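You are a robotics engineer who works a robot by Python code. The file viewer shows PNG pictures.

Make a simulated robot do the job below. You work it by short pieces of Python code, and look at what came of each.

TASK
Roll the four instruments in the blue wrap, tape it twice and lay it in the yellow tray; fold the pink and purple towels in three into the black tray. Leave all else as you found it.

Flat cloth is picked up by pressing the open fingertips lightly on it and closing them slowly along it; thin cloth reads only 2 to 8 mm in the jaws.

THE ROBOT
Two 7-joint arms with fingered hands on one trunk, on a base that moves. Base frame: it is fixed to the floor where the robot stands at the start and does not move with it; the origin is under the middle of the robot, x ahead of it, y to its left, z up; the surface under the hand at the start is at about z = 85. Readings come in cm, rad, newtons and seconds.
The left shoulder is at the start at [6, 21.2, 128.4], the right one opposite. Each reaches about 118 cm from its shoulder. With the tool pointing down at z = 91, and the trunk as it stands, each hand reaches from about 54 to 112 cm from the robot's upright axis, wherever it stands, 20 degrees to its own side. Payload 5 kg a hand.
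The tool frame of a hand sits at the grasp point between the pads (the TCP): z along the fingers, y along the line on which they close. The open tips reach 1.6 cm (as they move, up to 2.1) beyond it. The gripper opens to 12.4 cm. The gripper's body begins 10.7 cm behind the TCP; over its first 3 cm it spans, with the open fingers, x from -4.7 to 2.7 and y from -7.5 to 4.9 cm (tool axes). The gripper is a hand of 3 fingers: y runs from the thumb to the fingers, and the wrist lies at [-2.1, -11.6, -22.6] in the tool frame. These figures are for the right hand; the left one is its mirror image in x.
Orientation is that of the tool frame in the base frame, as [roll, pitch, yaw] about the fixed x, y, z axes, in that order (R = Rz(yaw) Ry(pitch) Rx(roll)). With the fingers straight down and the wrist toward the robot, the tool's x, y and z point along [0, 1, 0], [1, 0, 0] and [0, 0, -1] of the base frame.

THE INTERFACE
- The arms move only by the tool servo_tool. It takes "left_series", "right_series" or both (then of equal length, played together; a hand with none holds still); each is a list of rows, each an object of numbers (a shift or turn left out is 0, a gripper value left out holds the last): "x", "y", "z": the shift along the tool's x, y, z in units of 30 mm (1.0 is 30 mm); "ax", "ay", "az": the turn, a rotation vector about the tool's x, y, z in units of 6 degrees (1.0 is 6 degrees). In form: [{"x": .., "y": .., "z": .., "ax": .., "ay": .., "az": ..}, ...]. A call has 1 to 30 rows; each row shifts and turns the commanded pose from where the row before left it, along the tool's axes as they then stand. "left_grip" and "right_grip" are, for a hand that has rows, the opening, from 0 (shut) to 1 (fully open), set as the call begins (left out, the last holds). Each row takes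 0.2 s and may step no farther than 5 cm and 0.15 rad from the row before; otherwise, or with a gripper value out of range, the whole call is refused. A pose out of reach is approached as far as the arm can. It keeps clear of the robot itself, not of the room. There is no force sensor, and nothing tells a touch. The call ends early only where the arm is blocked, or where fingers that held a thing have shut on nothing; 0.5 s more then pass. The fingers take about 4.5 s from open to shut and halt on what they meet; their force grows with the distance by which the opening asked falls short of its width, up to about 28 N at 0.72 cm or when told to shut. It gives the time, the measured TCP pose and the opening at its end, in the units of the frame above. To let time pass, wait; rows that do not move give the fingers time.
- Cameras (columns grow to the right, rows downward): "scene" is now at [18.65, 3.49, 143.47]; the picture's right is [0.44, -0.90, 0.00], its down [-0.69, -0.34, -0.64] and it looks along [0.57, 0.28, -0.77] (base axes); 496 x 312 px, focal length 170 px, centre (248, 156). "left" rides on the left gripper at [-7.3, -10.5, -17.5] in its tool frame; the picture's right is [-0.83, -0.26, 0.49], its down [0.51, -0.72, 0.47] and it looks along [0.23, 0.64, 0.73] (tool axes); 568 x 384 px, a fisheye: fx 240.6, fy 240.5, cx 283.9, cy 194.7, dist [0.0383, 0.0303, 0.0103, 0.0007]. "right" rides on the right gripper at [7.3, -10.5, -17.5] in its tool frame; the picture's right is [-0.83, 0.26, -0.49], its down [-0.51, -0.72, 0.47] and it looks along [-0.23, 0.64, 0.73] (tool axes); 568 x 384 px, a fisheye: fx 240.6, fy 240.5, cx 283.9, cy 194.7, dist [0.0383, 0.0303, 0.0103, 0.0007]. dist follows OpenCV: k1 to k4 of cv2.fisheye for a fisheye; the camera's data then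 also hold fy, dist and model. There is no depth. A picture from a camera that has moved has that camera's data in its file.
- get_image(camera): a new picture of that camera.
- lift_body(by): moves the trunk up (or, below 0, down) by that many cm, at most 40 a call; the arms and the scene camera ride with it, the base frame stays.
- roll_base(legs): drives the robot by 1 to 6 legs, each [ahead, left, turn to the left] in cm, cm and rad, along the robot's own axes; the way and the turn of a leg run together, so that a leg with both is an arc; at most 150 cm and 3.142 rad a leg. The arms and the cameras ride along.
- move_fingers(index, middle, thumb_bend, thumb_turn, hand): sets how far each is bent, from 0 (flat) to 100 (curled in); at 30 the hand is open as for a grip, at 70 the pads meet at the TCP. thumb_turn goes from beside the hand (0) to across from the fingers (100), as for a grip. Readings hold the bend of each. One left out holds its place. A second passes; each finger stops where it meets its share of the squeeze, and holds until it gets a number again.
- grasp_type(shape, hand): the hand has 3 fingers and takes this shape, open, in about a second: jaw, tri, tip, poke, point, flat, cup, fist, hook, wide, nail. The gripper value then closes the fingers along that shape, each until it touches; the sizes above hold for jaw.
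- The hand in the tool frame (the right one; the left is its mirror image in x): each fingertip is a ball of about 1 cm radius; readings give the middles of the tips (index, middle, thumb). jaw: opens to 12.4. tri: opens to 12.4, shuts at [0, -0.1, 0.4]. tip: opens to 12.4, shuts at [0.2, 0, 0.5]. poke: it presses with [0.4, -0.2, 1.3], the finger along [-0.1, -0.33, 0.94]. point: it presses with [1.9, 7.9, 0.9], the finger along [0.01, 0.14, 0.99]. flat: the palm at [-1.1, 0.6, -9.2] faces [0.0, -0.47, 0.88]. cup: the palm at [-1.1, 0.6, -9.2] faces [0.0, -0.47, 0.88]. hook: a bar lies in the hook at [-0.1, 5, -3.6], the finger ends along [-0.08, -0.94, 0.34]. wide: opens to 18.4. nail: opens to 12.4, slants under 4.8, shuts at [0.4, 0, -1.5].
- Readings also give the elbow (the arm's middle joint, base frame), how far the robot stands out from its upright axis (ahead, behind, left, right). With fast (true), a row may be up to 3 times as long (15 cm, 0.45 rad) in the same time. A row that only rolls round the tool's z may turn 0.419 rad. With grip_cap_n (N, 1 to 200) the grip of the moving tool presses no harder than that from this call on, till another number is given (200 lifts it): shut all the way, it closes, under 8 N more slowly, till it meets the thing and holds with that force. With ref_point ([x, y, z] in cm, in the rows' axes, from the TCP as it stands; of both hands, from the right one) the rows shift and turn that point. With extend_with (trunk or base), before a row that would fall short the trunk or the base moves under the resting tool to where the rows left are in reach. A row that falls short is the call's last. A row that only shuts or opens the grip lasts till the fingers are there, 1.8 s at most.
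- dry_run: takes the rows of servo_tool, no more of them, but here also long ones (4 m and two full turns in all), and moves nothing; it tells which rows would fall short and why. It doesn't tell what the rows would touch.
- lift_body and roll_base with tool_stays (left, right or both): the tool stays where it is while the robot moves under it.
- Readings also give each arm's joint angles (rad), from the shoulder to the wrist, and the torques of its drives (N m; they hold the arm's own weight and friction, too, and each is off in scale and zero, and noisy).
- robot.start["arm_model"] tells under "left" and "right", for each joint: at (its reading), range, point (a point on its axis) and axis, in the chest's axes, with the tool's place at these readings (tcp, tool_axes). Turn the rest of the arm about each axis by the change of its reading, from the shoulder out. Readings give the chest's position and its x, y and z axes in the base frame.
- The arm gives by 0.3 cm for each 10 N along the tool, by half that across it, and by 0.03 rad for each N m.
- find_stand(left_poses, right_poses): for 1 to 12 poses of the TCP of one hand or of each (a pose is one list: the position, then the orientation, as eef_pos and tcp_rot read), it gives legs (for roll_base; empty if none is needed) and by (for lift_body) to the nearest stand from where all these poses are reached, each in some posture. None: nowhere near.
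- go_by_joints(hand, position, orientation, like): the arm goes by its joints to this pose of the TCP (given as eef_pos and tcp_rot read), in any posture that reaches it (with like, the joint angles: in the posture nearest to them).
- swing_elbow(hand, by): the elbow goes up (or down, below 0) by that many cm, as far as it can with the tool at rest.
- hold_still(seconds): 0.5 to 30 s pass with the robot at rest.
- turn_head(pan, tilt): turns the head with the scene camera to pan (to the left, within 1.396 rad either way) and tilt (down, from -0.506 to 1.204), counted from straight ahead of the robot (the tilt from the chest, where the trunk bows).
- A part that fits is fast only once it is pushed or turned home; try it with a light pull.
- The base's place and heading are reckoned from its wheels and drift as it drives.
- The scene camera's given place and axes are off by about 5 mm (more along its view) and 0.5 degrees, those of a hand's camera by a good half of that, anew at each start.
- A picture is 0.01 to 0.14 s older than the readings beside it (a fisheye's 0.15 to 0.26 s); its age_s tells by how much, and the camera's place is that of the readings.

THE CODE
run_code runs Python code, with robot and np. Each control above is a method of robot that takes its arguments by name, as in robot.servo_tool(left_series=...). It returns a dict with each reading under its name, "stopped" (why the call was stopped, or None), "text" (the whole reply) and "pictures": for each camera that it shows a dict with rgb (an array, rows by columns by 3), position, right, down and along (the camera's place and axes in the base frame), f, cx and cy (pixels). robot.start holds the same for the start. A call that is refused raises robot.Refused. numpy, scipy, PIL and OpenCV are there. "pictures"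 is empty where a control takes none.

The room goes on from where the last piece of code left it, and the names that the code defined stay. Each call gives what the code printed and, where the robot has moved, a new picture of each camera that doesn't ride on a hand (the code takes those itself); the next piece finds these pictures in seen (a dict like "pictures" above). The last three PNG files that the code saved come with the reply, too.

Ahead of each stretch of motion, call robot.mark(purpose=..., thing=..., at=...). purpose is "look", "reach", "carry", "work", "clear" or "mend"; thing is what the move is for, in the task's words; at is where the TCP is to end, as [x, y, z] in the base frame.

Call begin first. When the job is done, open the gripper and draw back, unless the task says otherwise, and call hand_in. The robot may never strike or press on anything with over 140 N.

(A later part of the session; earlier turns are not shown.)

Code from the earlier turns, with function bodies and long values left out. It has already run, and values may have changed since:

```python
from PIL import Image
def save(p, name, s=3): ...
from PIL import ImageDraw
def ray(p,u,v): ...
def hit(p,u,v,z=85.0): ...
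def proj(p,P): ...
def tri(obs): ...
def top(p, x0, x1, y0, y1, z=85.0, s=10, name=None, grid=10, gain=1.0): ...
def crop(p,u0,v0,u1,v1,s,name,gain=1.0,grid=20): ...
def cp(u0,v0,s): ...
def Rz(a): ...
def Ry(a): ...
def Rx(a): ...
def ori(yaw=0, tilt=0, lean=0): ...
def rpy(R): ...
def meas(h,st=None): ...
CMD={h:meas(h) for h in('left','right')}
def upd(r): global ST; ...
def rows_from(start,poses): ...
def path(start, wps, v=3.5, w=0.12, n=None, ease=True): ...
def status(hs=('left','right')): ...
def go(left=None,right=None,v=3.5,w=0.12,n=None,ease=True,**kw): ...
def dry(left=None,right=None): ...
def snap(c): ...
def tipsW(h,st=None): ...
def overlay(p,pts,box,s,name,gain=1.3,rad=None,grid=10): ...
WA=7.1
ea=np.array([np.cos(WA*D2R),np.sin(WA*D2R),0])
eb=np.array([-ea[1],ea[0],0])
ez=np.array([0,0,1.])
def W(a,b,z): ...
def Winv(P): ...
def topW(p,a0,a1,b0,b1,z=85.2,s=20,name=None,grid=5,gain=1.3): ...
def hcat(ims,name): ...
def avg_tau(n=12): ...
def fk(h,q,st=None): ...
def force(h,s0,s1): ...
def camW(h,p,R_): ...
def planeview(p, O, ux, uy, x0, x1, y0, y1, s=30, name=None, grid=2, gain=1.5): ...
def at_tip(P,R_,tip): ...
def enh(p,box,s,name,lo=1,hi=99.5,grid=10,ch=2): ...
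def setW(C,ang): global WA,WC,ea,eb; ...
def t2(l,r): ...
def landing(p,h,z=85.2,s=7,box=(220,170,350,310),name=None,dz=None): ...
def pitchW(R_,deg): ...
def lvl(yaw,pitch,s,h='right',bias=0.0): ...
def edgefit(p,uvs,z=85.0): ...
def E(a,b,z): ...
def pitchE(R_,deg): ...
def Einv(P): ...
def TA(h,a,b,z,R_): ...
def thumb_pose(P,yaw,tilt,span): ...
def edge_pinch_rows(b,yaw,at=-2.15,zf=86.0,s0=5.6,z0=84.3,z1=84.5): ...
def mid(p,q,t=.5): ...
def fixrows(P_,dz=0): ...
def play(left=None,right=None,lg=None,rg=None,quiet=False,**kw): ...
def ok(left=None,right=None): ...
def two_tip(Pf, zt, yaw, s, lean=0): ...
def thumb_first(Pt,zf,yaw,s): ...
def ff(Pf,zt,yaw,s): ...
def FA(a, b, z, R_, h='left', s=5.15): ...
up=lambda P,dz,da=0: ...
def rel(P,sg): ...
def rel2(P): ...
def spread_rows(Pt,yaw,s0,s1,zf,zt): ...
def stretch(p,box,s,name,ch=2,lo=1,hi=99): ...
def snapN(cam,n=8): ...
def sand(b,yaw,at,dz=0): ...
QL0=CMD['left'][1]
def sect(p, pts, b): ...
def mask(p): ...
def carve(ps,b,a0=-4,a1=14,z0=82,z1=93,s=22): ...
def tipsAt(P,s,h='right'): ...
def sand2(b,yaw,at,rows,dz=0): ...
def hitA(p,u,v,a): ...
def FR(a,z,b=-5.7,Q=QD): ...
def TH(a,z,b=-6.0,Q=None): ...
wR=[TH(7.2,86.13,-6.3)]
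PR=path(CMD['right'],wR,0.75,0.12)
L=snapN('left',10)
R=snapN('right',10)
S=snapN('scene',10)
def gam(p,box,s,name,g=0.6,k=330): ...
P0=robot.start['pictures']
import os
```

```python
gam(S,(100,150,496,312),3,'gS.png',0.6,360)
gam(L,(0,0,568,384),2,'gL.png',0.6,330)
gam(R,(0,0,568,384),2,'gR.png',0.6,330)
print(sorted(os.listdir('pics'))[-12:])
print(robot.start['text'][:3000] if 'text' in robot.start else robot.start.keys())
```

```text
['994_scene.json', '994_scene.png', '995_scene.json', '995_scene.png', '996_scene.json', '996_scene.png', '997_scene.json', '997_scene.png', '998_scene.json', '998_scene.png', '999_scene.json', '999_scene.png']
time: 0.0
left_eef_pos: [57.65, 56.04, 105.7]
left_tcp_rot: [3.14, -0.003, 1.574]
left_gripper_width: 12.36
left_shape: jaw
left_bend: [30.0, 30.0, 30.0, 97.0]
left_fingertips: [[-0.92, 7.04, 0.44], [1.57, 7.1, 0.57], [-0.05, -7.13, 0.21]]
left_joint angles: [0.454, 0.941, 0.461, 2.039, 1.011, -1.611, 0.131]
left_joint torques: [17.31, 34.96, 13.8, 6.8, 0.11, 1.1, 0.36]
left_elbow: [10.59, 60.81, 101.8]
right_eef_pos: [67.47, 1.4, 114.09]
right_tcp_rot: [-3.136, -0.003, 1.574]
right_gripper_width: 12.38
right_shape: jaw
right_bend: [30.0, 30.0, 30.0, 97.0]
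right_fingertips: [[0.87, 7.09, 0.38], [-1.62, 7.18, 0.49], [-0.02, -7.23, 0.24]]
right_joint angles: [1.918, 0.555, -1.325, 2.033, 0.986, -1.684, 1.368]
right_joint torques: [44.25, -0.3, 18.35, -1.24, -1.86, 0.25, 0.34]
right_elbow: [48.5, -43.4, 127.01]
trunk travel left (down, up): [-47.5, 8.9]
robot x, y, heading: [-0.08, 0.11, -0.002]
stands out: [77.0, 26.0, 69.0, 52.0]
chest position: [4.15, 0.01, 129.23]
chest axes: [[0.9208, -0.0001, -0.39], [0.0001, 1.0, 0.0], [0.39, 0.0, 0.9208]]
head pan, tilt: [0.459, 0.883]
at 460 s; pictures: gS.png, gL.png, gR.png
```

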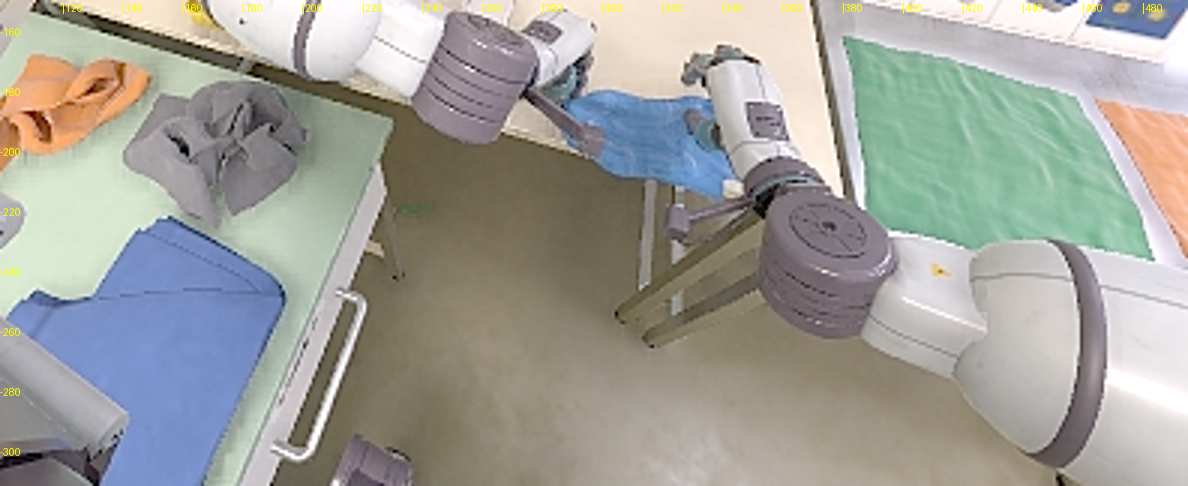

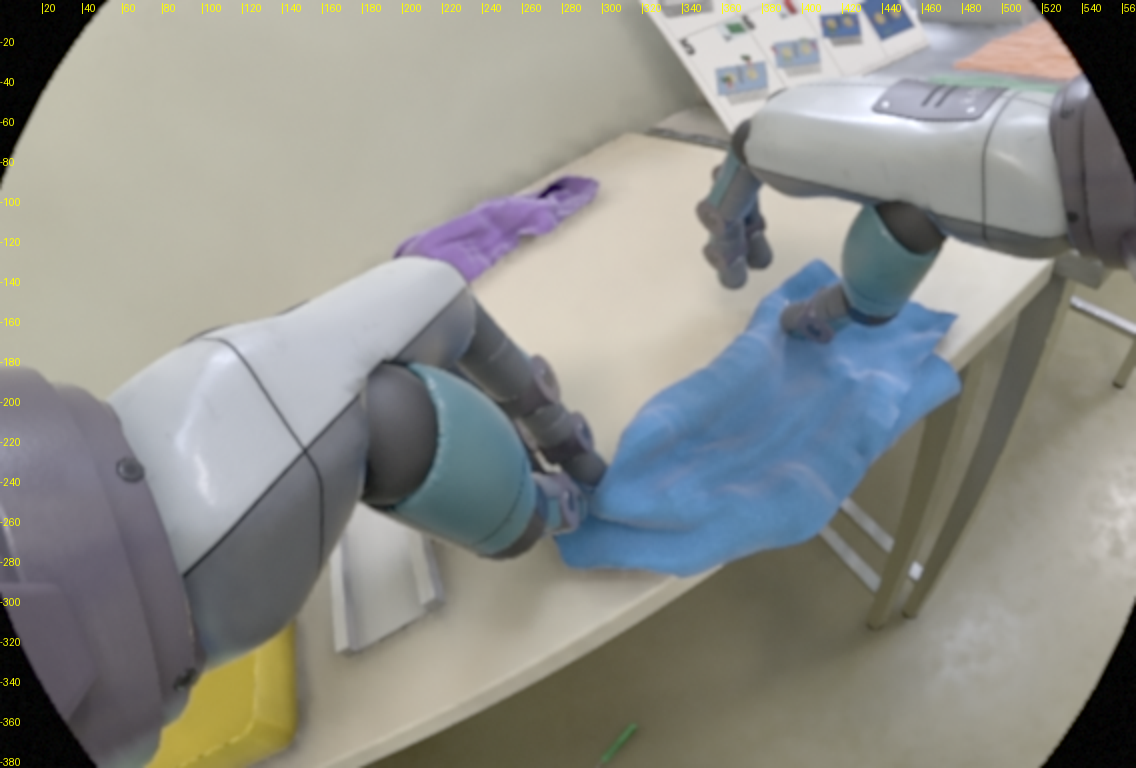

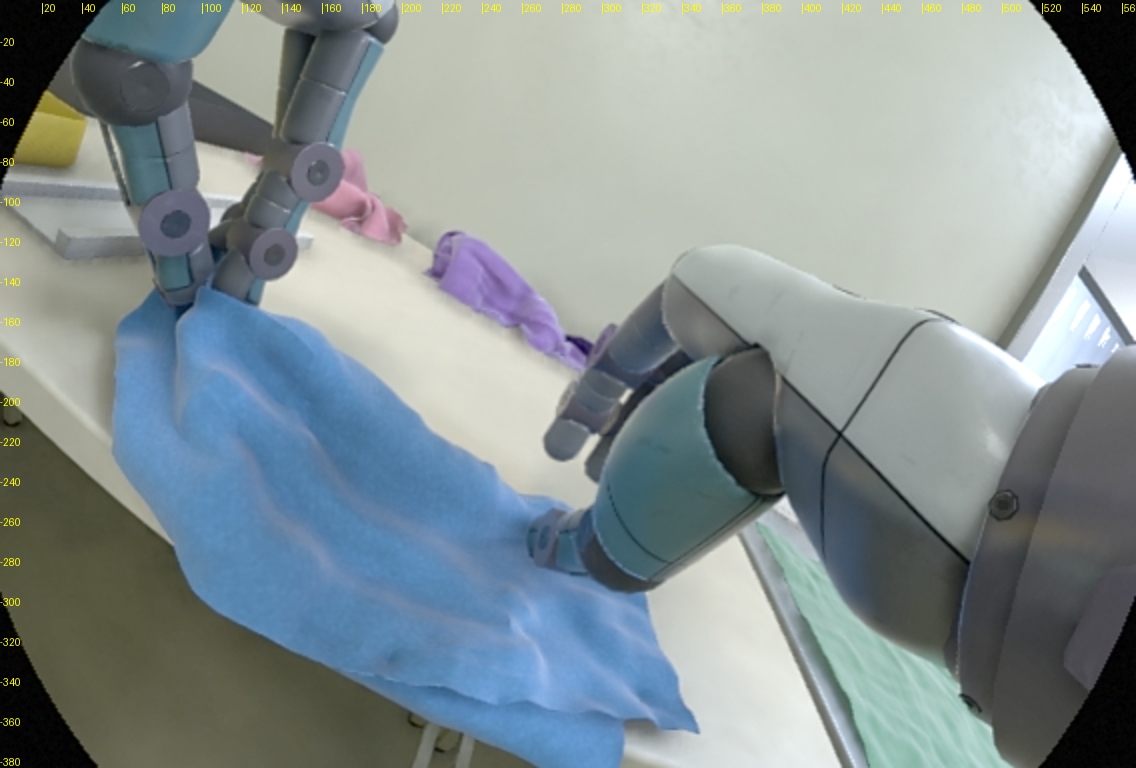

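```python
pl,Ql=CMD['left'];print(Winv(pl))
QL1=pitchW(QL0,-20)
wL=[(W(2.6,10.0,89.6),pitchW(QL0,-24)),(W(1.9,10.1,89.0),QL1),(W(2.6,10.1,88.0),QL1),(W(3.7,10.1,87.35),QL1)]
p,Q=CMD['right']
rows=[(4.8,83.8,85.9),(4.3,83.85,85.87),(3.75,84.05,85.86),(3.2,84.3,85.86),(2.65,84.58,85.88),(2.3,84.74,86.0),(2.2,84.87,86.15),(2.2,84.95,86.25)]
SR=sand2(-13.2,WA+7,-2.05,rows)
wR=[(p+ez*1.6-ea*0.4,Q),(p+ez*3.0-ea*4-eb*3.2,Q),up(SR[0],3.2,0)]
N=14
PL=path(CMD['left'],wL,1,0.12,N);PR=path(CMD['right'],wR,2,0.12,N)
if ok(PL,PR):
    robot.mark(purpose='mend',thing='blue wrap',at=list(map(float,wL[-1][0])))
    r=play(PL,PR,rg=0.215,quiet=True)
    p,Q=CMD['left']
    seq=[(p,Q),(p+ez*0.1,Q),(p+ez*0.3,Q),(p+ez*0.5-ea*0.2,Q),(p+ez*1.0-ea*0.7,Q),(p+ez*1.7-ea*1.5,Q),(p+ez*2.2-ea*2.4,Q),(p+ez*2.4-ea*3.0,pitchW(Q,3))]
    if ok(seq,None):
        robot.mark(purpose='clear',thing='blue wrap',at=list(map(float,seq[-1][0])))
        r=play(seq,None,lg=0.215,quiet=True)
    print([Winv(t).round(2) for t in tipsW('left')],[Winv(t).round(2) for t in tipsW('right')])
    L=snapN('left',4); R=snapN('right',6)
    crop(R,60,60,340,330,4,'cR.png',gain=1.8)
    crop(L,220,90,540,330,3,'cL.png',gain=1.6)
    topW(L,-6,14,-18,16,85.3,32,'tL.png',2,1.7)
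```

```text
[ 4.21061662  9.97323556 89.43      ]
[array([ 2.71,  8.72, 90.34]), array([ 3.35, 10.94, 90.2 ]), array([-1.35, 10.47, 88.46])] [array([  1.99, -11.79,  89.08]), array([  2.42, -14.32,  89.15]), array([ -2.08, -13.3 ,  86.94])]
at 466 s; pictures: scene, cR.png, cL.png, tL.png
```

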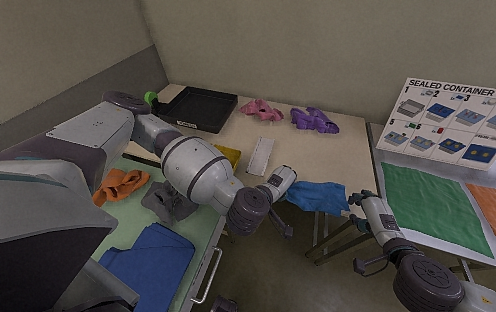

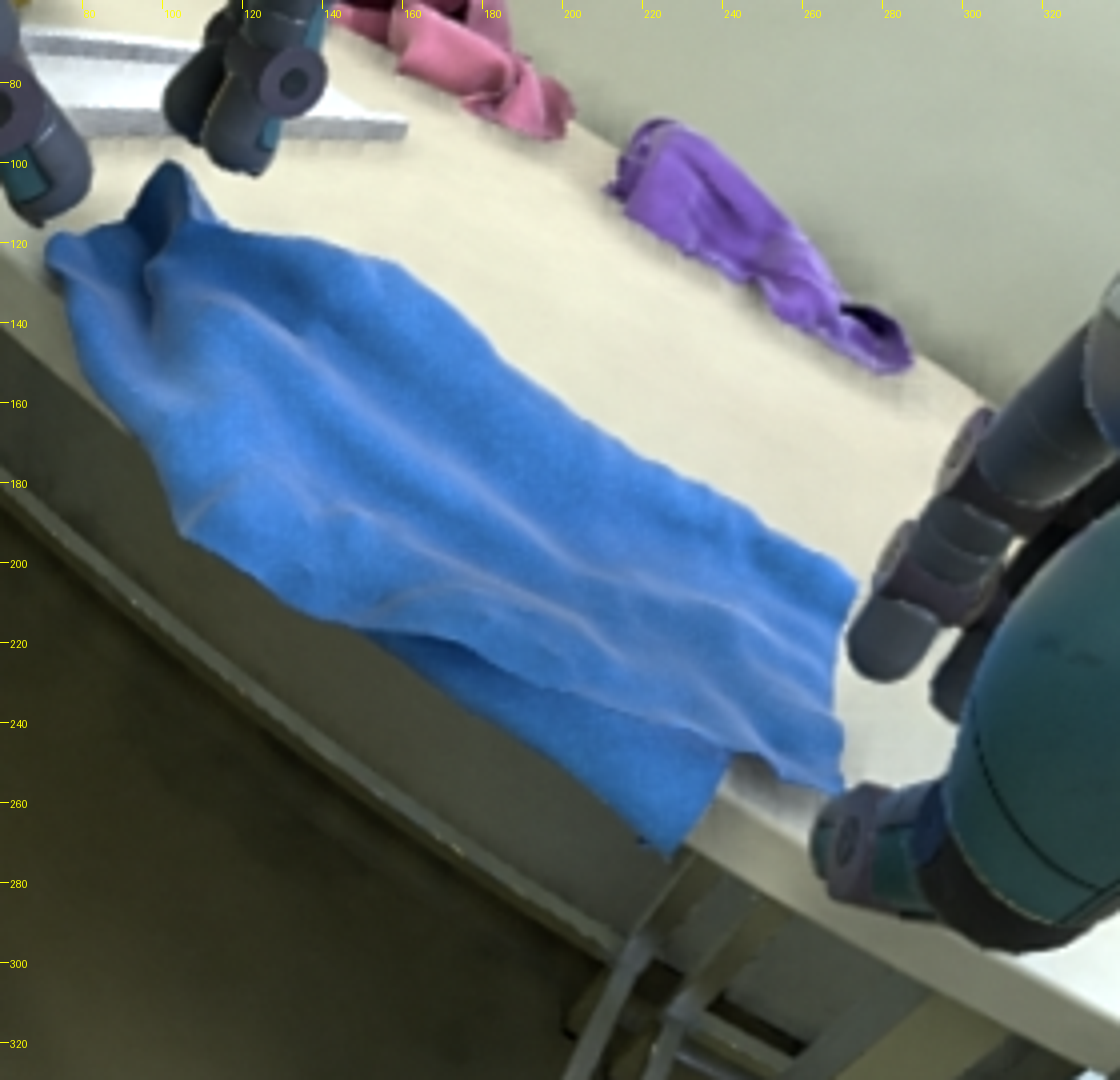

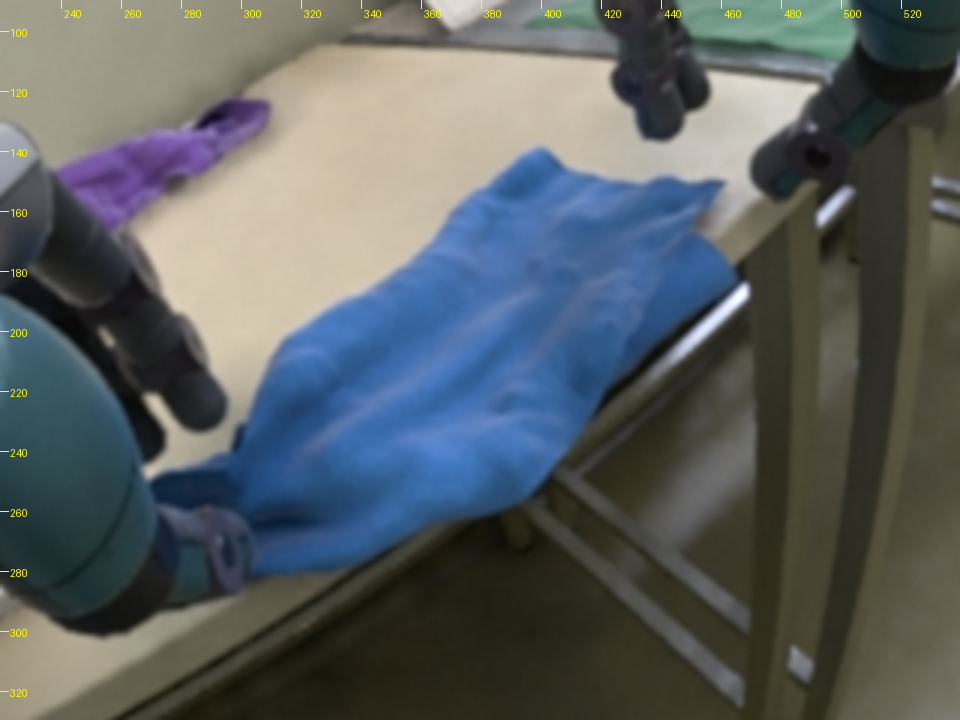

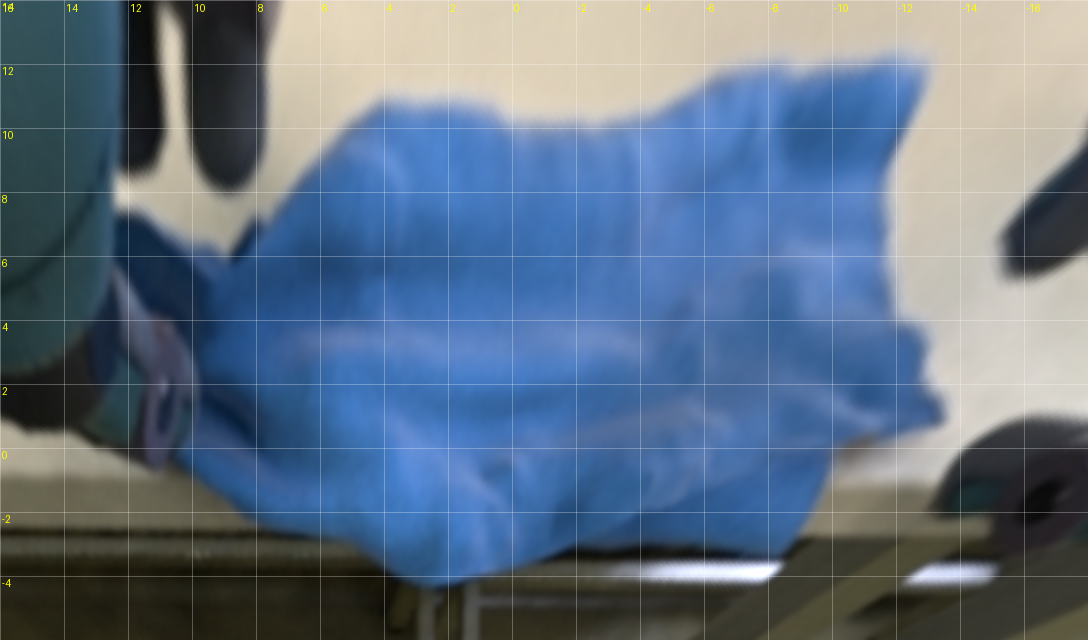

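```python
L=snapN('left',8); R=snapN('right',8); S=snapN('scene',8)
topW(R,-5,9,2,16,85.2,60,'tR.png',1,1.7)
gam(L,(255,215,365,305),9,'gL.png',0.7,330)
top(S,46,68,-22,12,85.2,25,'tS.png',2,1.6)
for uv in [(72,122),(76,128),(77,140),(82,157),(93,168),(104,194),(102,100),(91,115),(97,127),(115,115)]:
    print(uv,[Winv(hit(R,*uv,z)).round(1) for z in (85.1,85.6,86.5,87.5)])
```

```text
(72, 122) [array([ 0.7, 13.2, 85.1]), array([-0. , 12.5, 85.6]), array([-1.3, 11.1, 86.5]), array([-2.7,  9.6, 87.5])]
(76, 128) [array([ 0.3, 12. , 85.1]), array([-0.4, 11.3, 85.6]), array([-1.6, 10. , 86.5]), array([-3. ,  8.6, 87.5])]
(77, 140) [array([-1.2,  9.9, 85.1]), array([-1.8,  9.3, 85.6]), array([-2.9,  8.1, 86.5]), array([-4.2,  6.8, 87.5])]
(82, 157) [array([-2.7,  7.3, 85.1]), array([-3.2,  6.7, 85.6]), array([-4.3,  5.8, 86.5]), array([-5.4,  4.7, 87.5])]
(93, 168) [array([-2.9,  5.5, 85.1]), array([-3.4,  5. , 85.6]), array([-4.4,  4.1, 86.5]), array([-5.6,  3.2, 87.5])]
(104, 194) [array([-4.5,  2.3, 85.1]), array([-5. ,  1.9, 85.6]), array([-5.9,  1.3, 86.5]), array([-6.9,  0.5, 87.5])]
(102, 100) [array([ 9.4, 18. , 85.1]), array([ 8.4, 17.1, 85.6]), array([ 6.6, 15.4, 86.5]), array([ 4.6, 13.5, 87.5])]
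(91, 115) [array([ 4.3, 14.2, 85.1]), array([ 3.4, 13.4, 85.6]), array([ 2. , 12. , 86.5]), array([ 0.3, 10.4, 87.5])]
(97, 127) [array([ 3. , 11.5, 85.1]), array([ 2.2, 10.8, 85.6]), array([ 0.8,  9.6, 86.5]), array([-0.7,  8.2, 87.5])]
(115, 115) [array([ 8. , 13.6, 85.1]), array([ 7.1, 12.9, 85.6]), array([ 5.4, 11.5, 86.5]), array([ 3.4,  9.9, 87.5])]
at 466 s; pictures: tR.png, gL.png, tS.png
```

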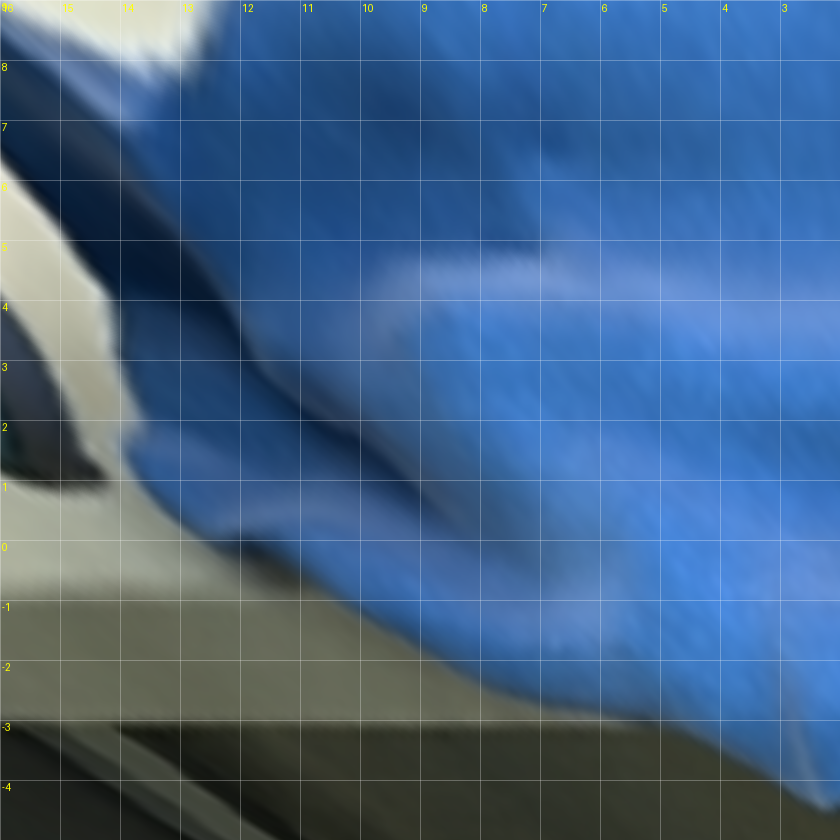

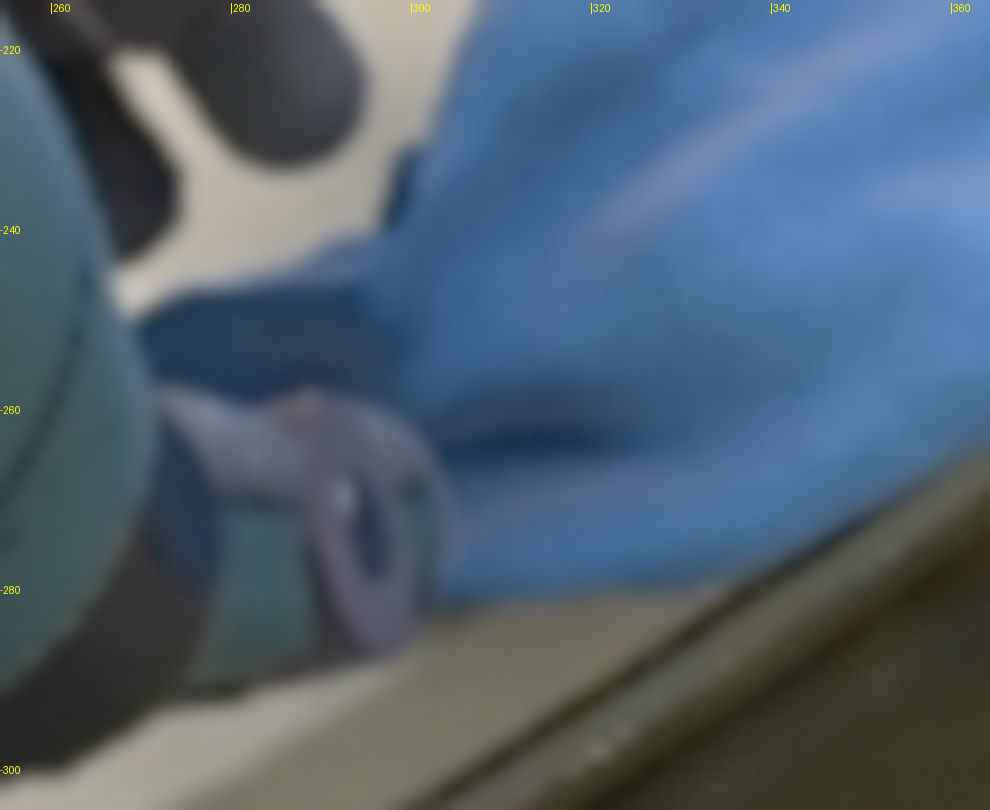

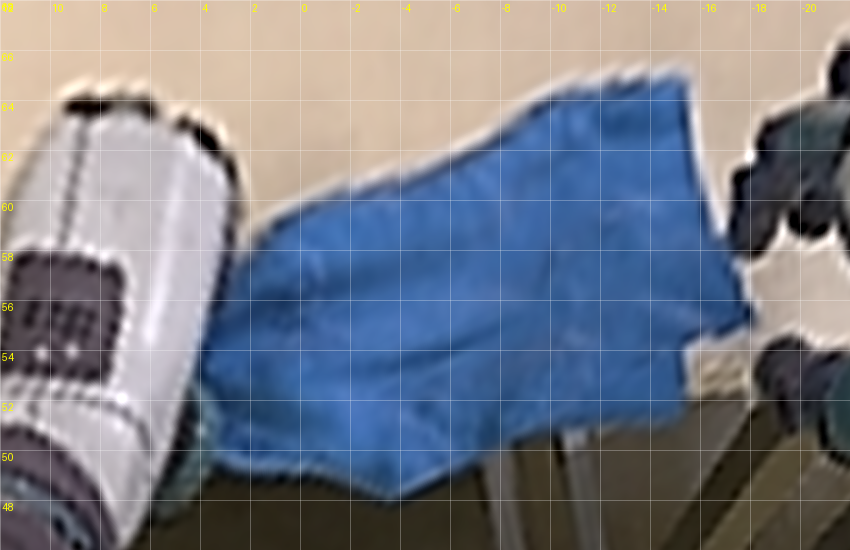

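```python
rowsL=[(4.3,83.85,85.9),(3.8,84.03,85.87),(3.25,84.28,85.86),(2.7,84.55,85.88),(2.3,84.74,86.0),(2.2,84.87,86.15),(2.2,84.95,86.25),(2.2,84.95,86.25)]
SL=sand2(11.8,WA-10,-2.05,rowsL)
print(tipsAt(SL[0],4.3,'left'),tipsAt(SR[0],4.8))
N=9
PL=path(CMD['left'],[up(SL[0],2.6,-0.3),up(SL[0],1.0,-0.1),SL[0]],1,0.12,N);PR=path(CMD['right'],[SR[0]],1,0.12,N)
if ok(PL+SL[1:],PR+SR[1:]):
    robot.mark(purpose='mend',thing='blue wrap',at=list(map(float,SL[-1][0])))
    r=play(PL,PR,lg=0.175,quiet=True,grip_cap_n=10)
    print([Winv(t).round(2) for t in tipsW('left')],[Winv(t).round(2) for t in tipsW('right')])
    L=snapN('left',4); R=snapN('right',4)
    a=crop(R,200,170,340,300,4,'cR.png',gain=1.8)
    b=crop(L,230,170,370,300,4,'cL.png',gain=1.8)
    hcat([Image.open('cL.png'),Image.open('cR.png')],'h.png')
```

```text
[[ 1.46 10.37 85.89]
 [ 1.99 12.71 85.93]
 [-2.08 11.81 83.81]] [[  2.06 -11.89  85.89]
 [  2.47 -14.26  85.93]
 [ -2.08 -13.2   83.76]]
[array([ 1.27, 10.4 , 85.94]), array([ 1.9 , 12.66, 86.11]), array([-2.17, 11.81, 84.07])] [array([  2.  , -11.77,  85.91]), array([  2.49, -14.28,  86.02]), array([ -2.07, -13.27,  83.77])]
at 468 s; pictures: scene, cR.png, cL.png, h.png
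```

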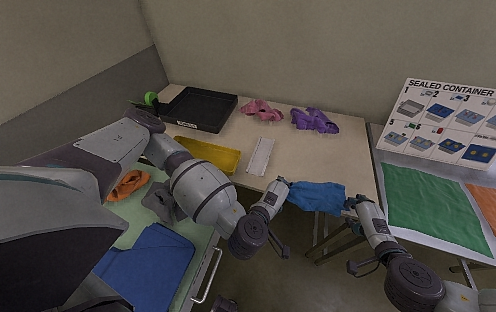

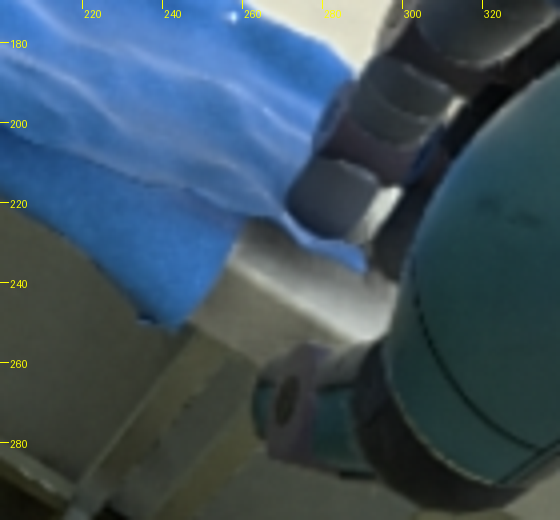

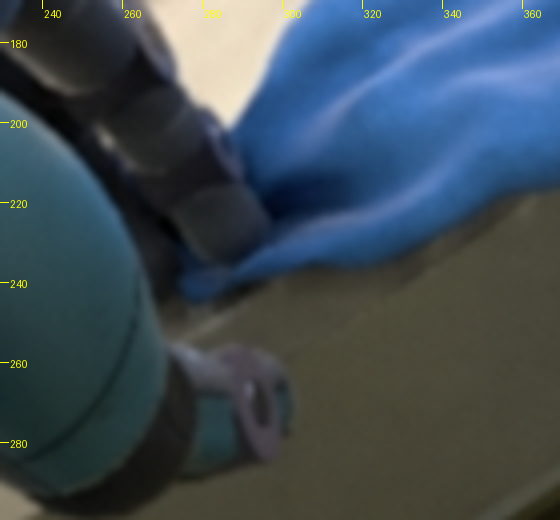

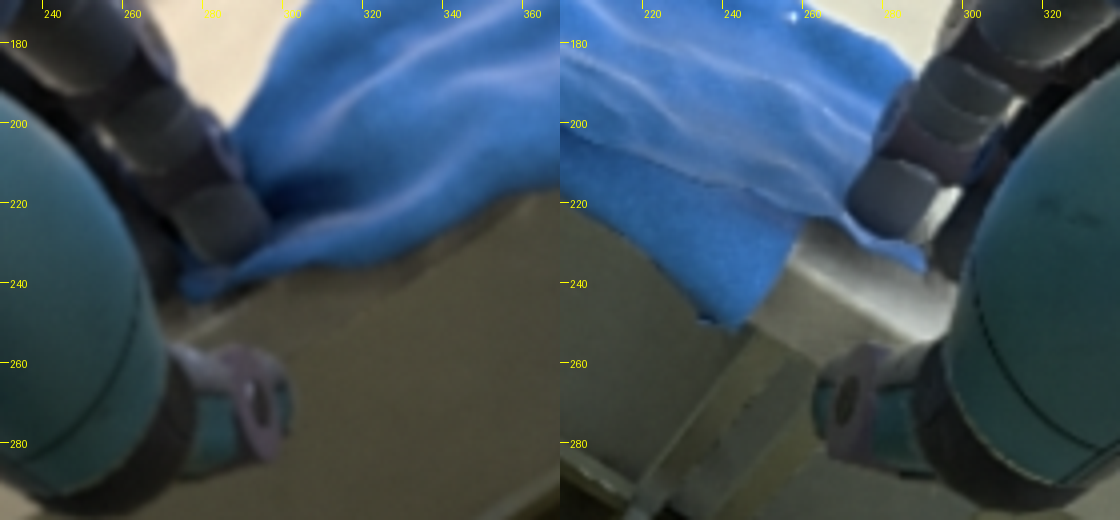

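```python
robot.mark(purpose='mend',thing='blue wrap',at=list(map(float,SL[-1][0])))
r=play(SL[1:],SR[1:],lg=0,rg=0,grip_cap_n=10)
pl,Ql=CMD['left'];p,Q=CMD['right']
wL=[(pl+ez*1.6+ea*0.1,Ql),(pl+ez*4.5+ea*1.8-eb*0.3,pitchW(Ql,-6))]
wR=[(p+ez*1.6+ea*0.1,Q),(p+ez*4.5+ea*1.8+eb*0.8,pitchW(Q,-6))]
N=8
PL=path(CMD['left'],wL,1,0.12,N);PR=path(CMD['right'],wR,1,0.12,N)
if ok(PL,PR):
    r=play(PL,PR)
L=snapN('left',4); R=snapN('right',4)
crop(R,60,100,340,330,4,'cR.png',gain=2.0)
crop(L,230,100,510,330,4,'cL.png',gain=1.8)
```

```text
left t 470.2 pos [48.13  5.33 85.96] err [-0.05 -0.02 -0.  ] rot err [ 0.2  0.2 -0.1] w 0.59 tips [[-0.81, 1.49, 0.43], [1.54, 1.94, 0.35], [-0.11, -0.38, 0.19]] 
   q [1.307, 0.724, -1.974, 2.409, -0.709, -1.792, 1.74] tau [22.65, 5.63, 9.93, 11.65, -1.9, -0.38, 0.29] elbow [35.0, 50.41, 103.8] bend [67.0, 65.0, 71.0, 100.0]
right t 470.2 pos [ 51.87 -19.26  85.92] err [ 0.02 -0.08 -0.04] rot err [-0.2  0.2  0.2] w 0.0 tips [[0.9, 0.79, 0.57], [-1.54, 1.94, 0.43], [-0.09, -0.73, 0.54]] 
   q [1.497, 1.225, -2.086, 2.381, -0.864, -1.101, 1.979] tau [19.11, 7.51, 9.7, 13.3, -2.15, -0.47, 0.26] elbow [22.31, -65.1, 118.02] bend [70.0, 64.0, 70.0, 100.0]
left t 472.5 pos [49.99  5.25 90.48] err [-0.01 -0.07  0.02] rot err [ 0.1 -0.3 -0. ] w 0.0 tips [[-0.86, 0.63, 0.5], [1.61, 0.52, 0.5], [0.1, -0.81, 0.35]] 
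   q [1.318, 0.766, -1.794, 2.494, -0.499, -1.744, 1.651] tau [23.71, 6.47, 10.83, 10.74, -1.69, -0.13, 0.36] elbow [34.8, 51.8, 105.18] bend [70.0, 71.0, 70.0, 100.0]
right t 472.5 pos [ 53.52 -18.16  90.4 ] err [ 0.01 -0.03 -0.06] rot err [-0.2 -0.2  0.2] w 0.0 tips [[0.9, 0.79, 0.57], [-1.48, 1.63, 0.42], [-0.09, -0.62, 0.34]] 
   q [1.616, 1.248, -2.025, 2.464, -0.557, -1.035, 1.822] tau [20.17, 5.57, 11.61, 13.41, -2.37, -0.08, 0.42] elbow [22.5, -65.5, 120.49] bend [70.0, 67.0, 70.0, 100.0]
at 475 s; pictures: scene, cR.png, cL.png
```

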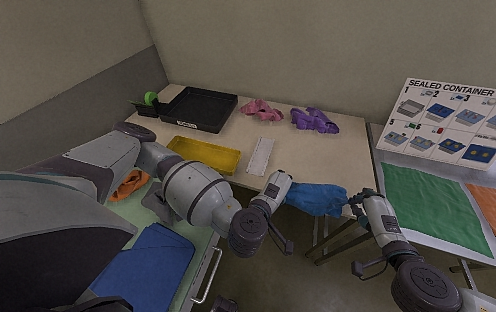

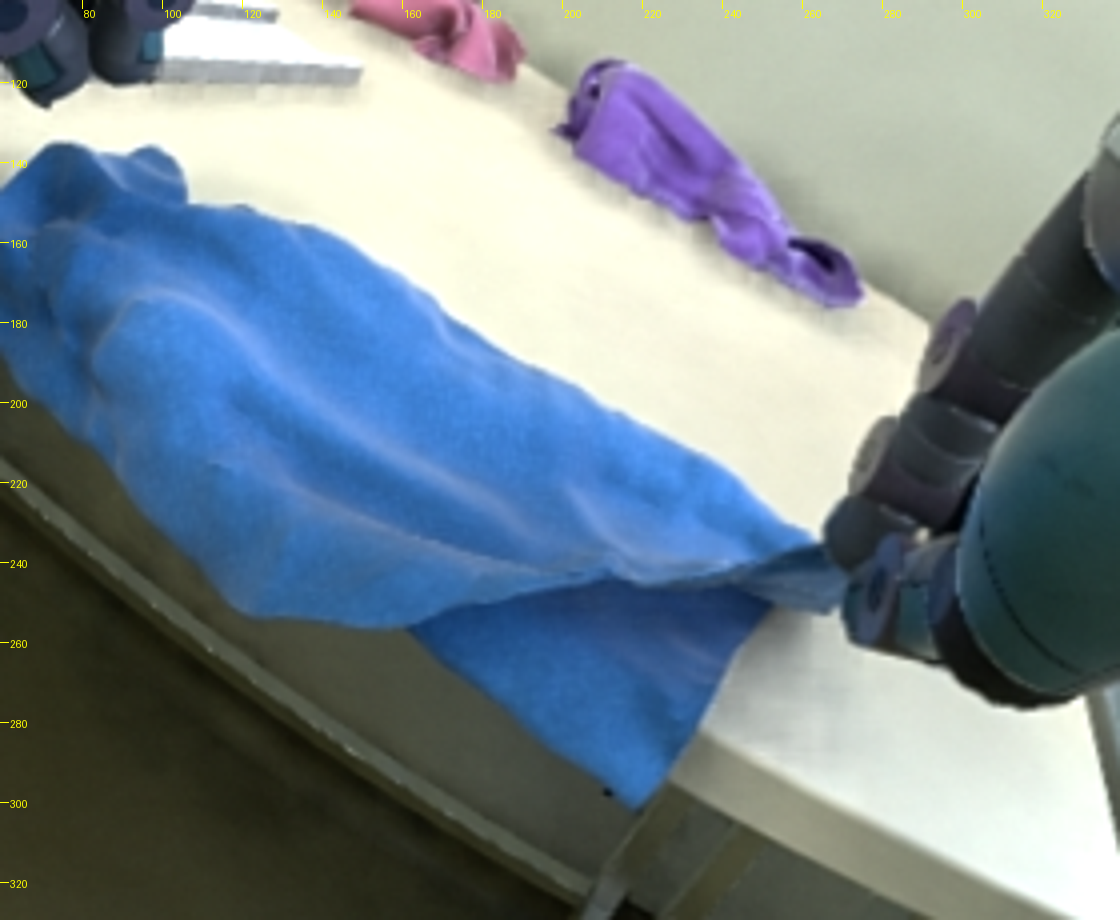

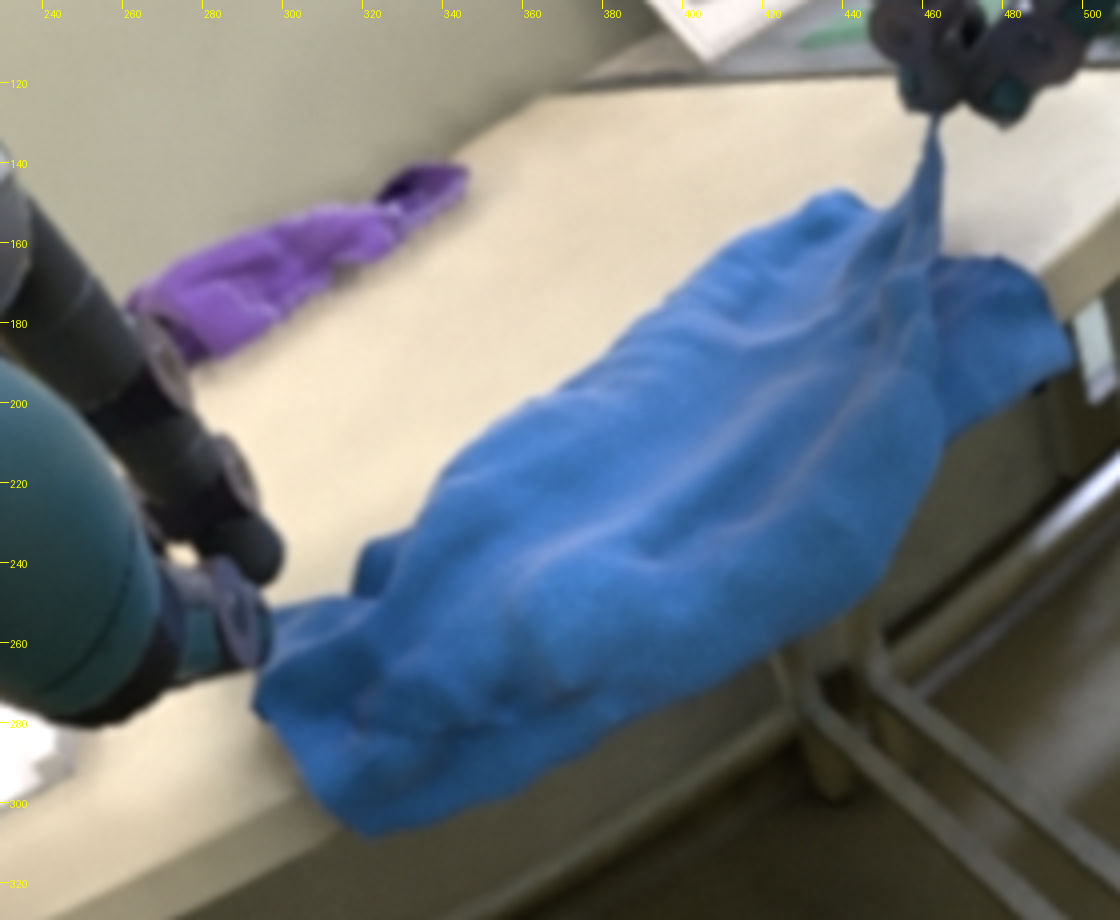

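```python
L=snapN('left',6); R=snapN('right',6)
gam(R,(0,110,160,260),6,'gR.png',0.7,330)
gam(L,(270,220,400,330),8,'gL.png',0.7,330)
for uv in [(322,308),(305,294),(296,279),(293,274),(360,297)]:
    print(uv,[Winv(hit(L,*uv,z)).round(1) for z in (84,84.5,85.0,85.5)])
print([Winv(hit(L,*uv,85)).round(2) for uv in [(260,313),(303,296),(520,158)]])
```

```text
(322, 308) [array([-2.4, 11.3, 84. ]), array([-3. , 11.2, 84.5]), array([-3.6, 11.1, 85. ]), array([-4.1, 11. , 85.5])]
(305, 294) [array([ 0.7, 12.6, 84. ]), array([ 0. , 12.4, 84.5]), array([-0.6, 12.2, 85. ]), array([-1.3, 12.1, 85.5])]
(296, 279) [array([ 4. , 13.1, 84. ]), array([ 3.2, 12.9, 84.5]), array([ 2.5, 12.8, 85. ]), array([ 1.7, 12.6, 85.5])]
(293, 274) [array([ 5.3, 13.4, 84. ]), array([ 4.5, 13.2, 84.5]), array([ 3.7, 13. , 85. ]), array([ 2.9, 12.8, 85.5])]
(360, 297) [array([-3.7,  7.9, 84. ]), array([-4.2,  7.9, 84.5]), array([-4.7,  7.9, 85. ]), array([-5.3,  7.9, 85.5])]
[array([ 0.16, 17.45, 85.  ]), array([-0.75, 12.47, 85.  ]), array([ -3.27, -13.19,  85.  ])]
at 480 s; pictures: gR.png, gL.png
```

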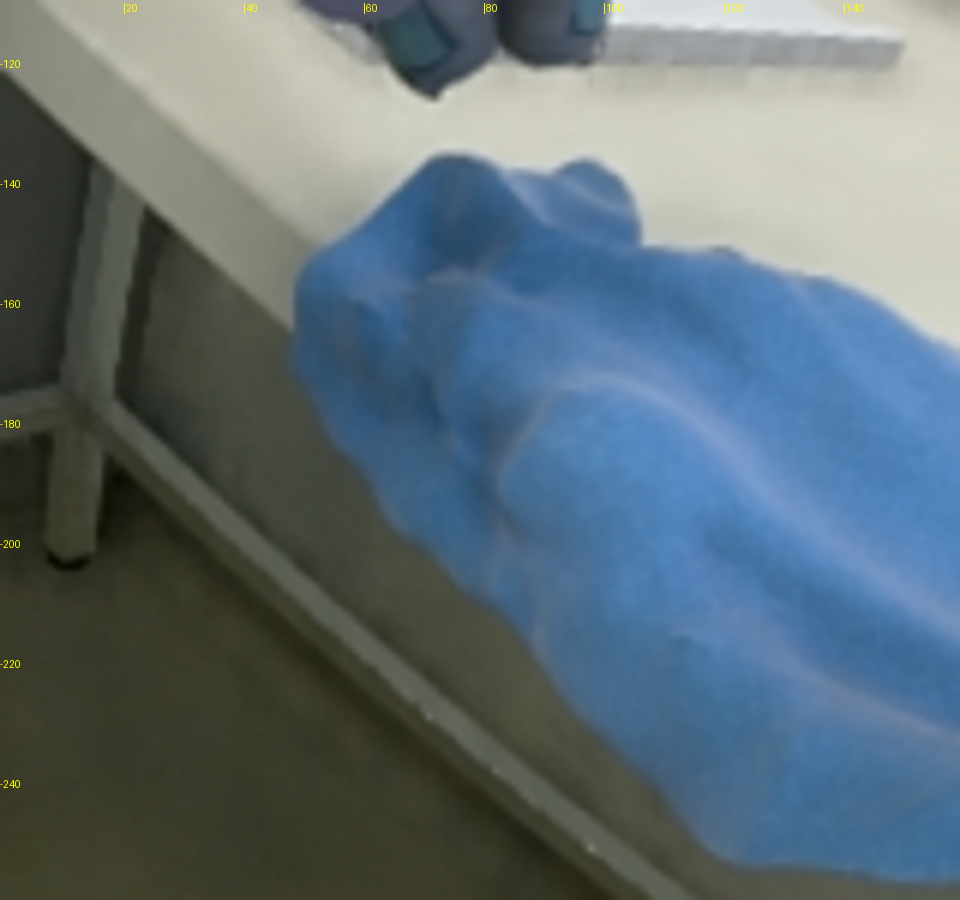

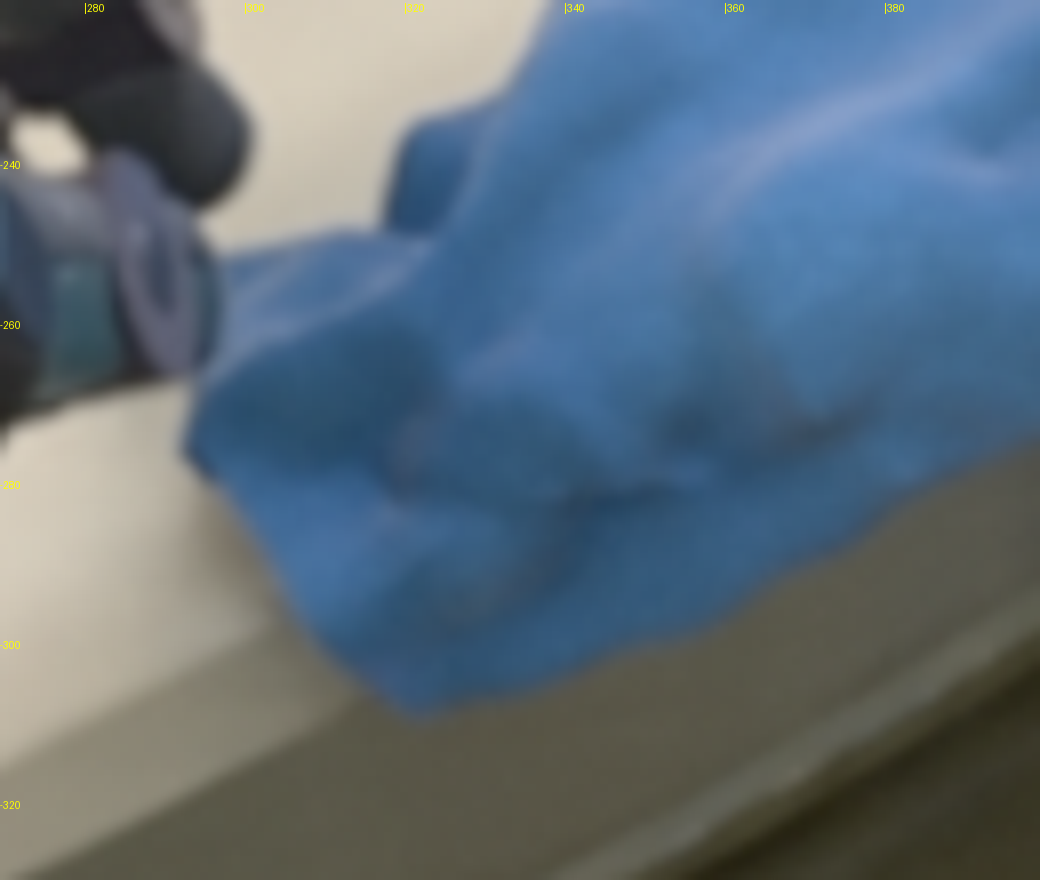

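```python
rowsL=[(4.5,83.6,86.0),(4.05,83.65,85.98),(3.5,83.85,85.96),(2.95,84.15,85.97),(2.5,84.5,86.02),(2.25,84.75,86.15),(2.2,84.95,86.32),(2.2,85.15,86.5)]
SL=sand2(10.7,WA-4,-2.12,rowsL)
print(tipsAt(SL[0],4.5,'left'))
PL=path(CMD['left'],[up(SL[0],3.0,-0.5),up(SL[0],1.0,-0.25),SL[0]],1.2,0.12)
if ok(PL+SL[1:],None):
    robot.mark(purpose='mend',thing='blue wrap',at=list(map(float,SL[-1][0])))
    r=play(PL,None,lg=0.195,quiet=True,grip_cap_n=20)
    print([Winv(t).round(2) for t in tipsW('left')])
    r=play(SL[1:],None,lg=0)
    L=snapN('left',2); R=snapN('right',2)
    gam(R,(0,110,160,260),5,'gR.png',0.7,330)
    gam(L,(240,180,400,330),5,'gL.png',0.7,330)
    hcat([Image.open('gL.png'),Image.open('gR.png')],'h.png')
```

```text
[[ 1.55  9.64 85.99]
 [ 1.83 12.03 86.04]
 [-2.15 10.7  83.56]]
[array([ 1.58,  9.67, 86.08]), array([ 1.71, 12.05, 86.07]), array([-2.28, 10.67, 83.64])]
left t 486.0 pos [48.15  4.23 86.22] err [-0.09 -0.09  0.04] rot err [-0.1  0.1 -0.2] w 0.0 tips [[-0.82, 0.53, 0.56], [1.63, 1.88, 0.34], [0.14, -0.73, 0.36]] 
   q [0.99, 0.689, -1.651, 2.374, -0.848, -1.765, 1.543] tau [18.41, 6.95, 7.58, 11.91, -1.94, -0.17, 0.46] elbow [27.5, 48.79, 95.5] bend [68.0, 65.0, 70.0, 100.0]
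at 486 s; pictures: scene, gR.png, gL.png, h.png
```

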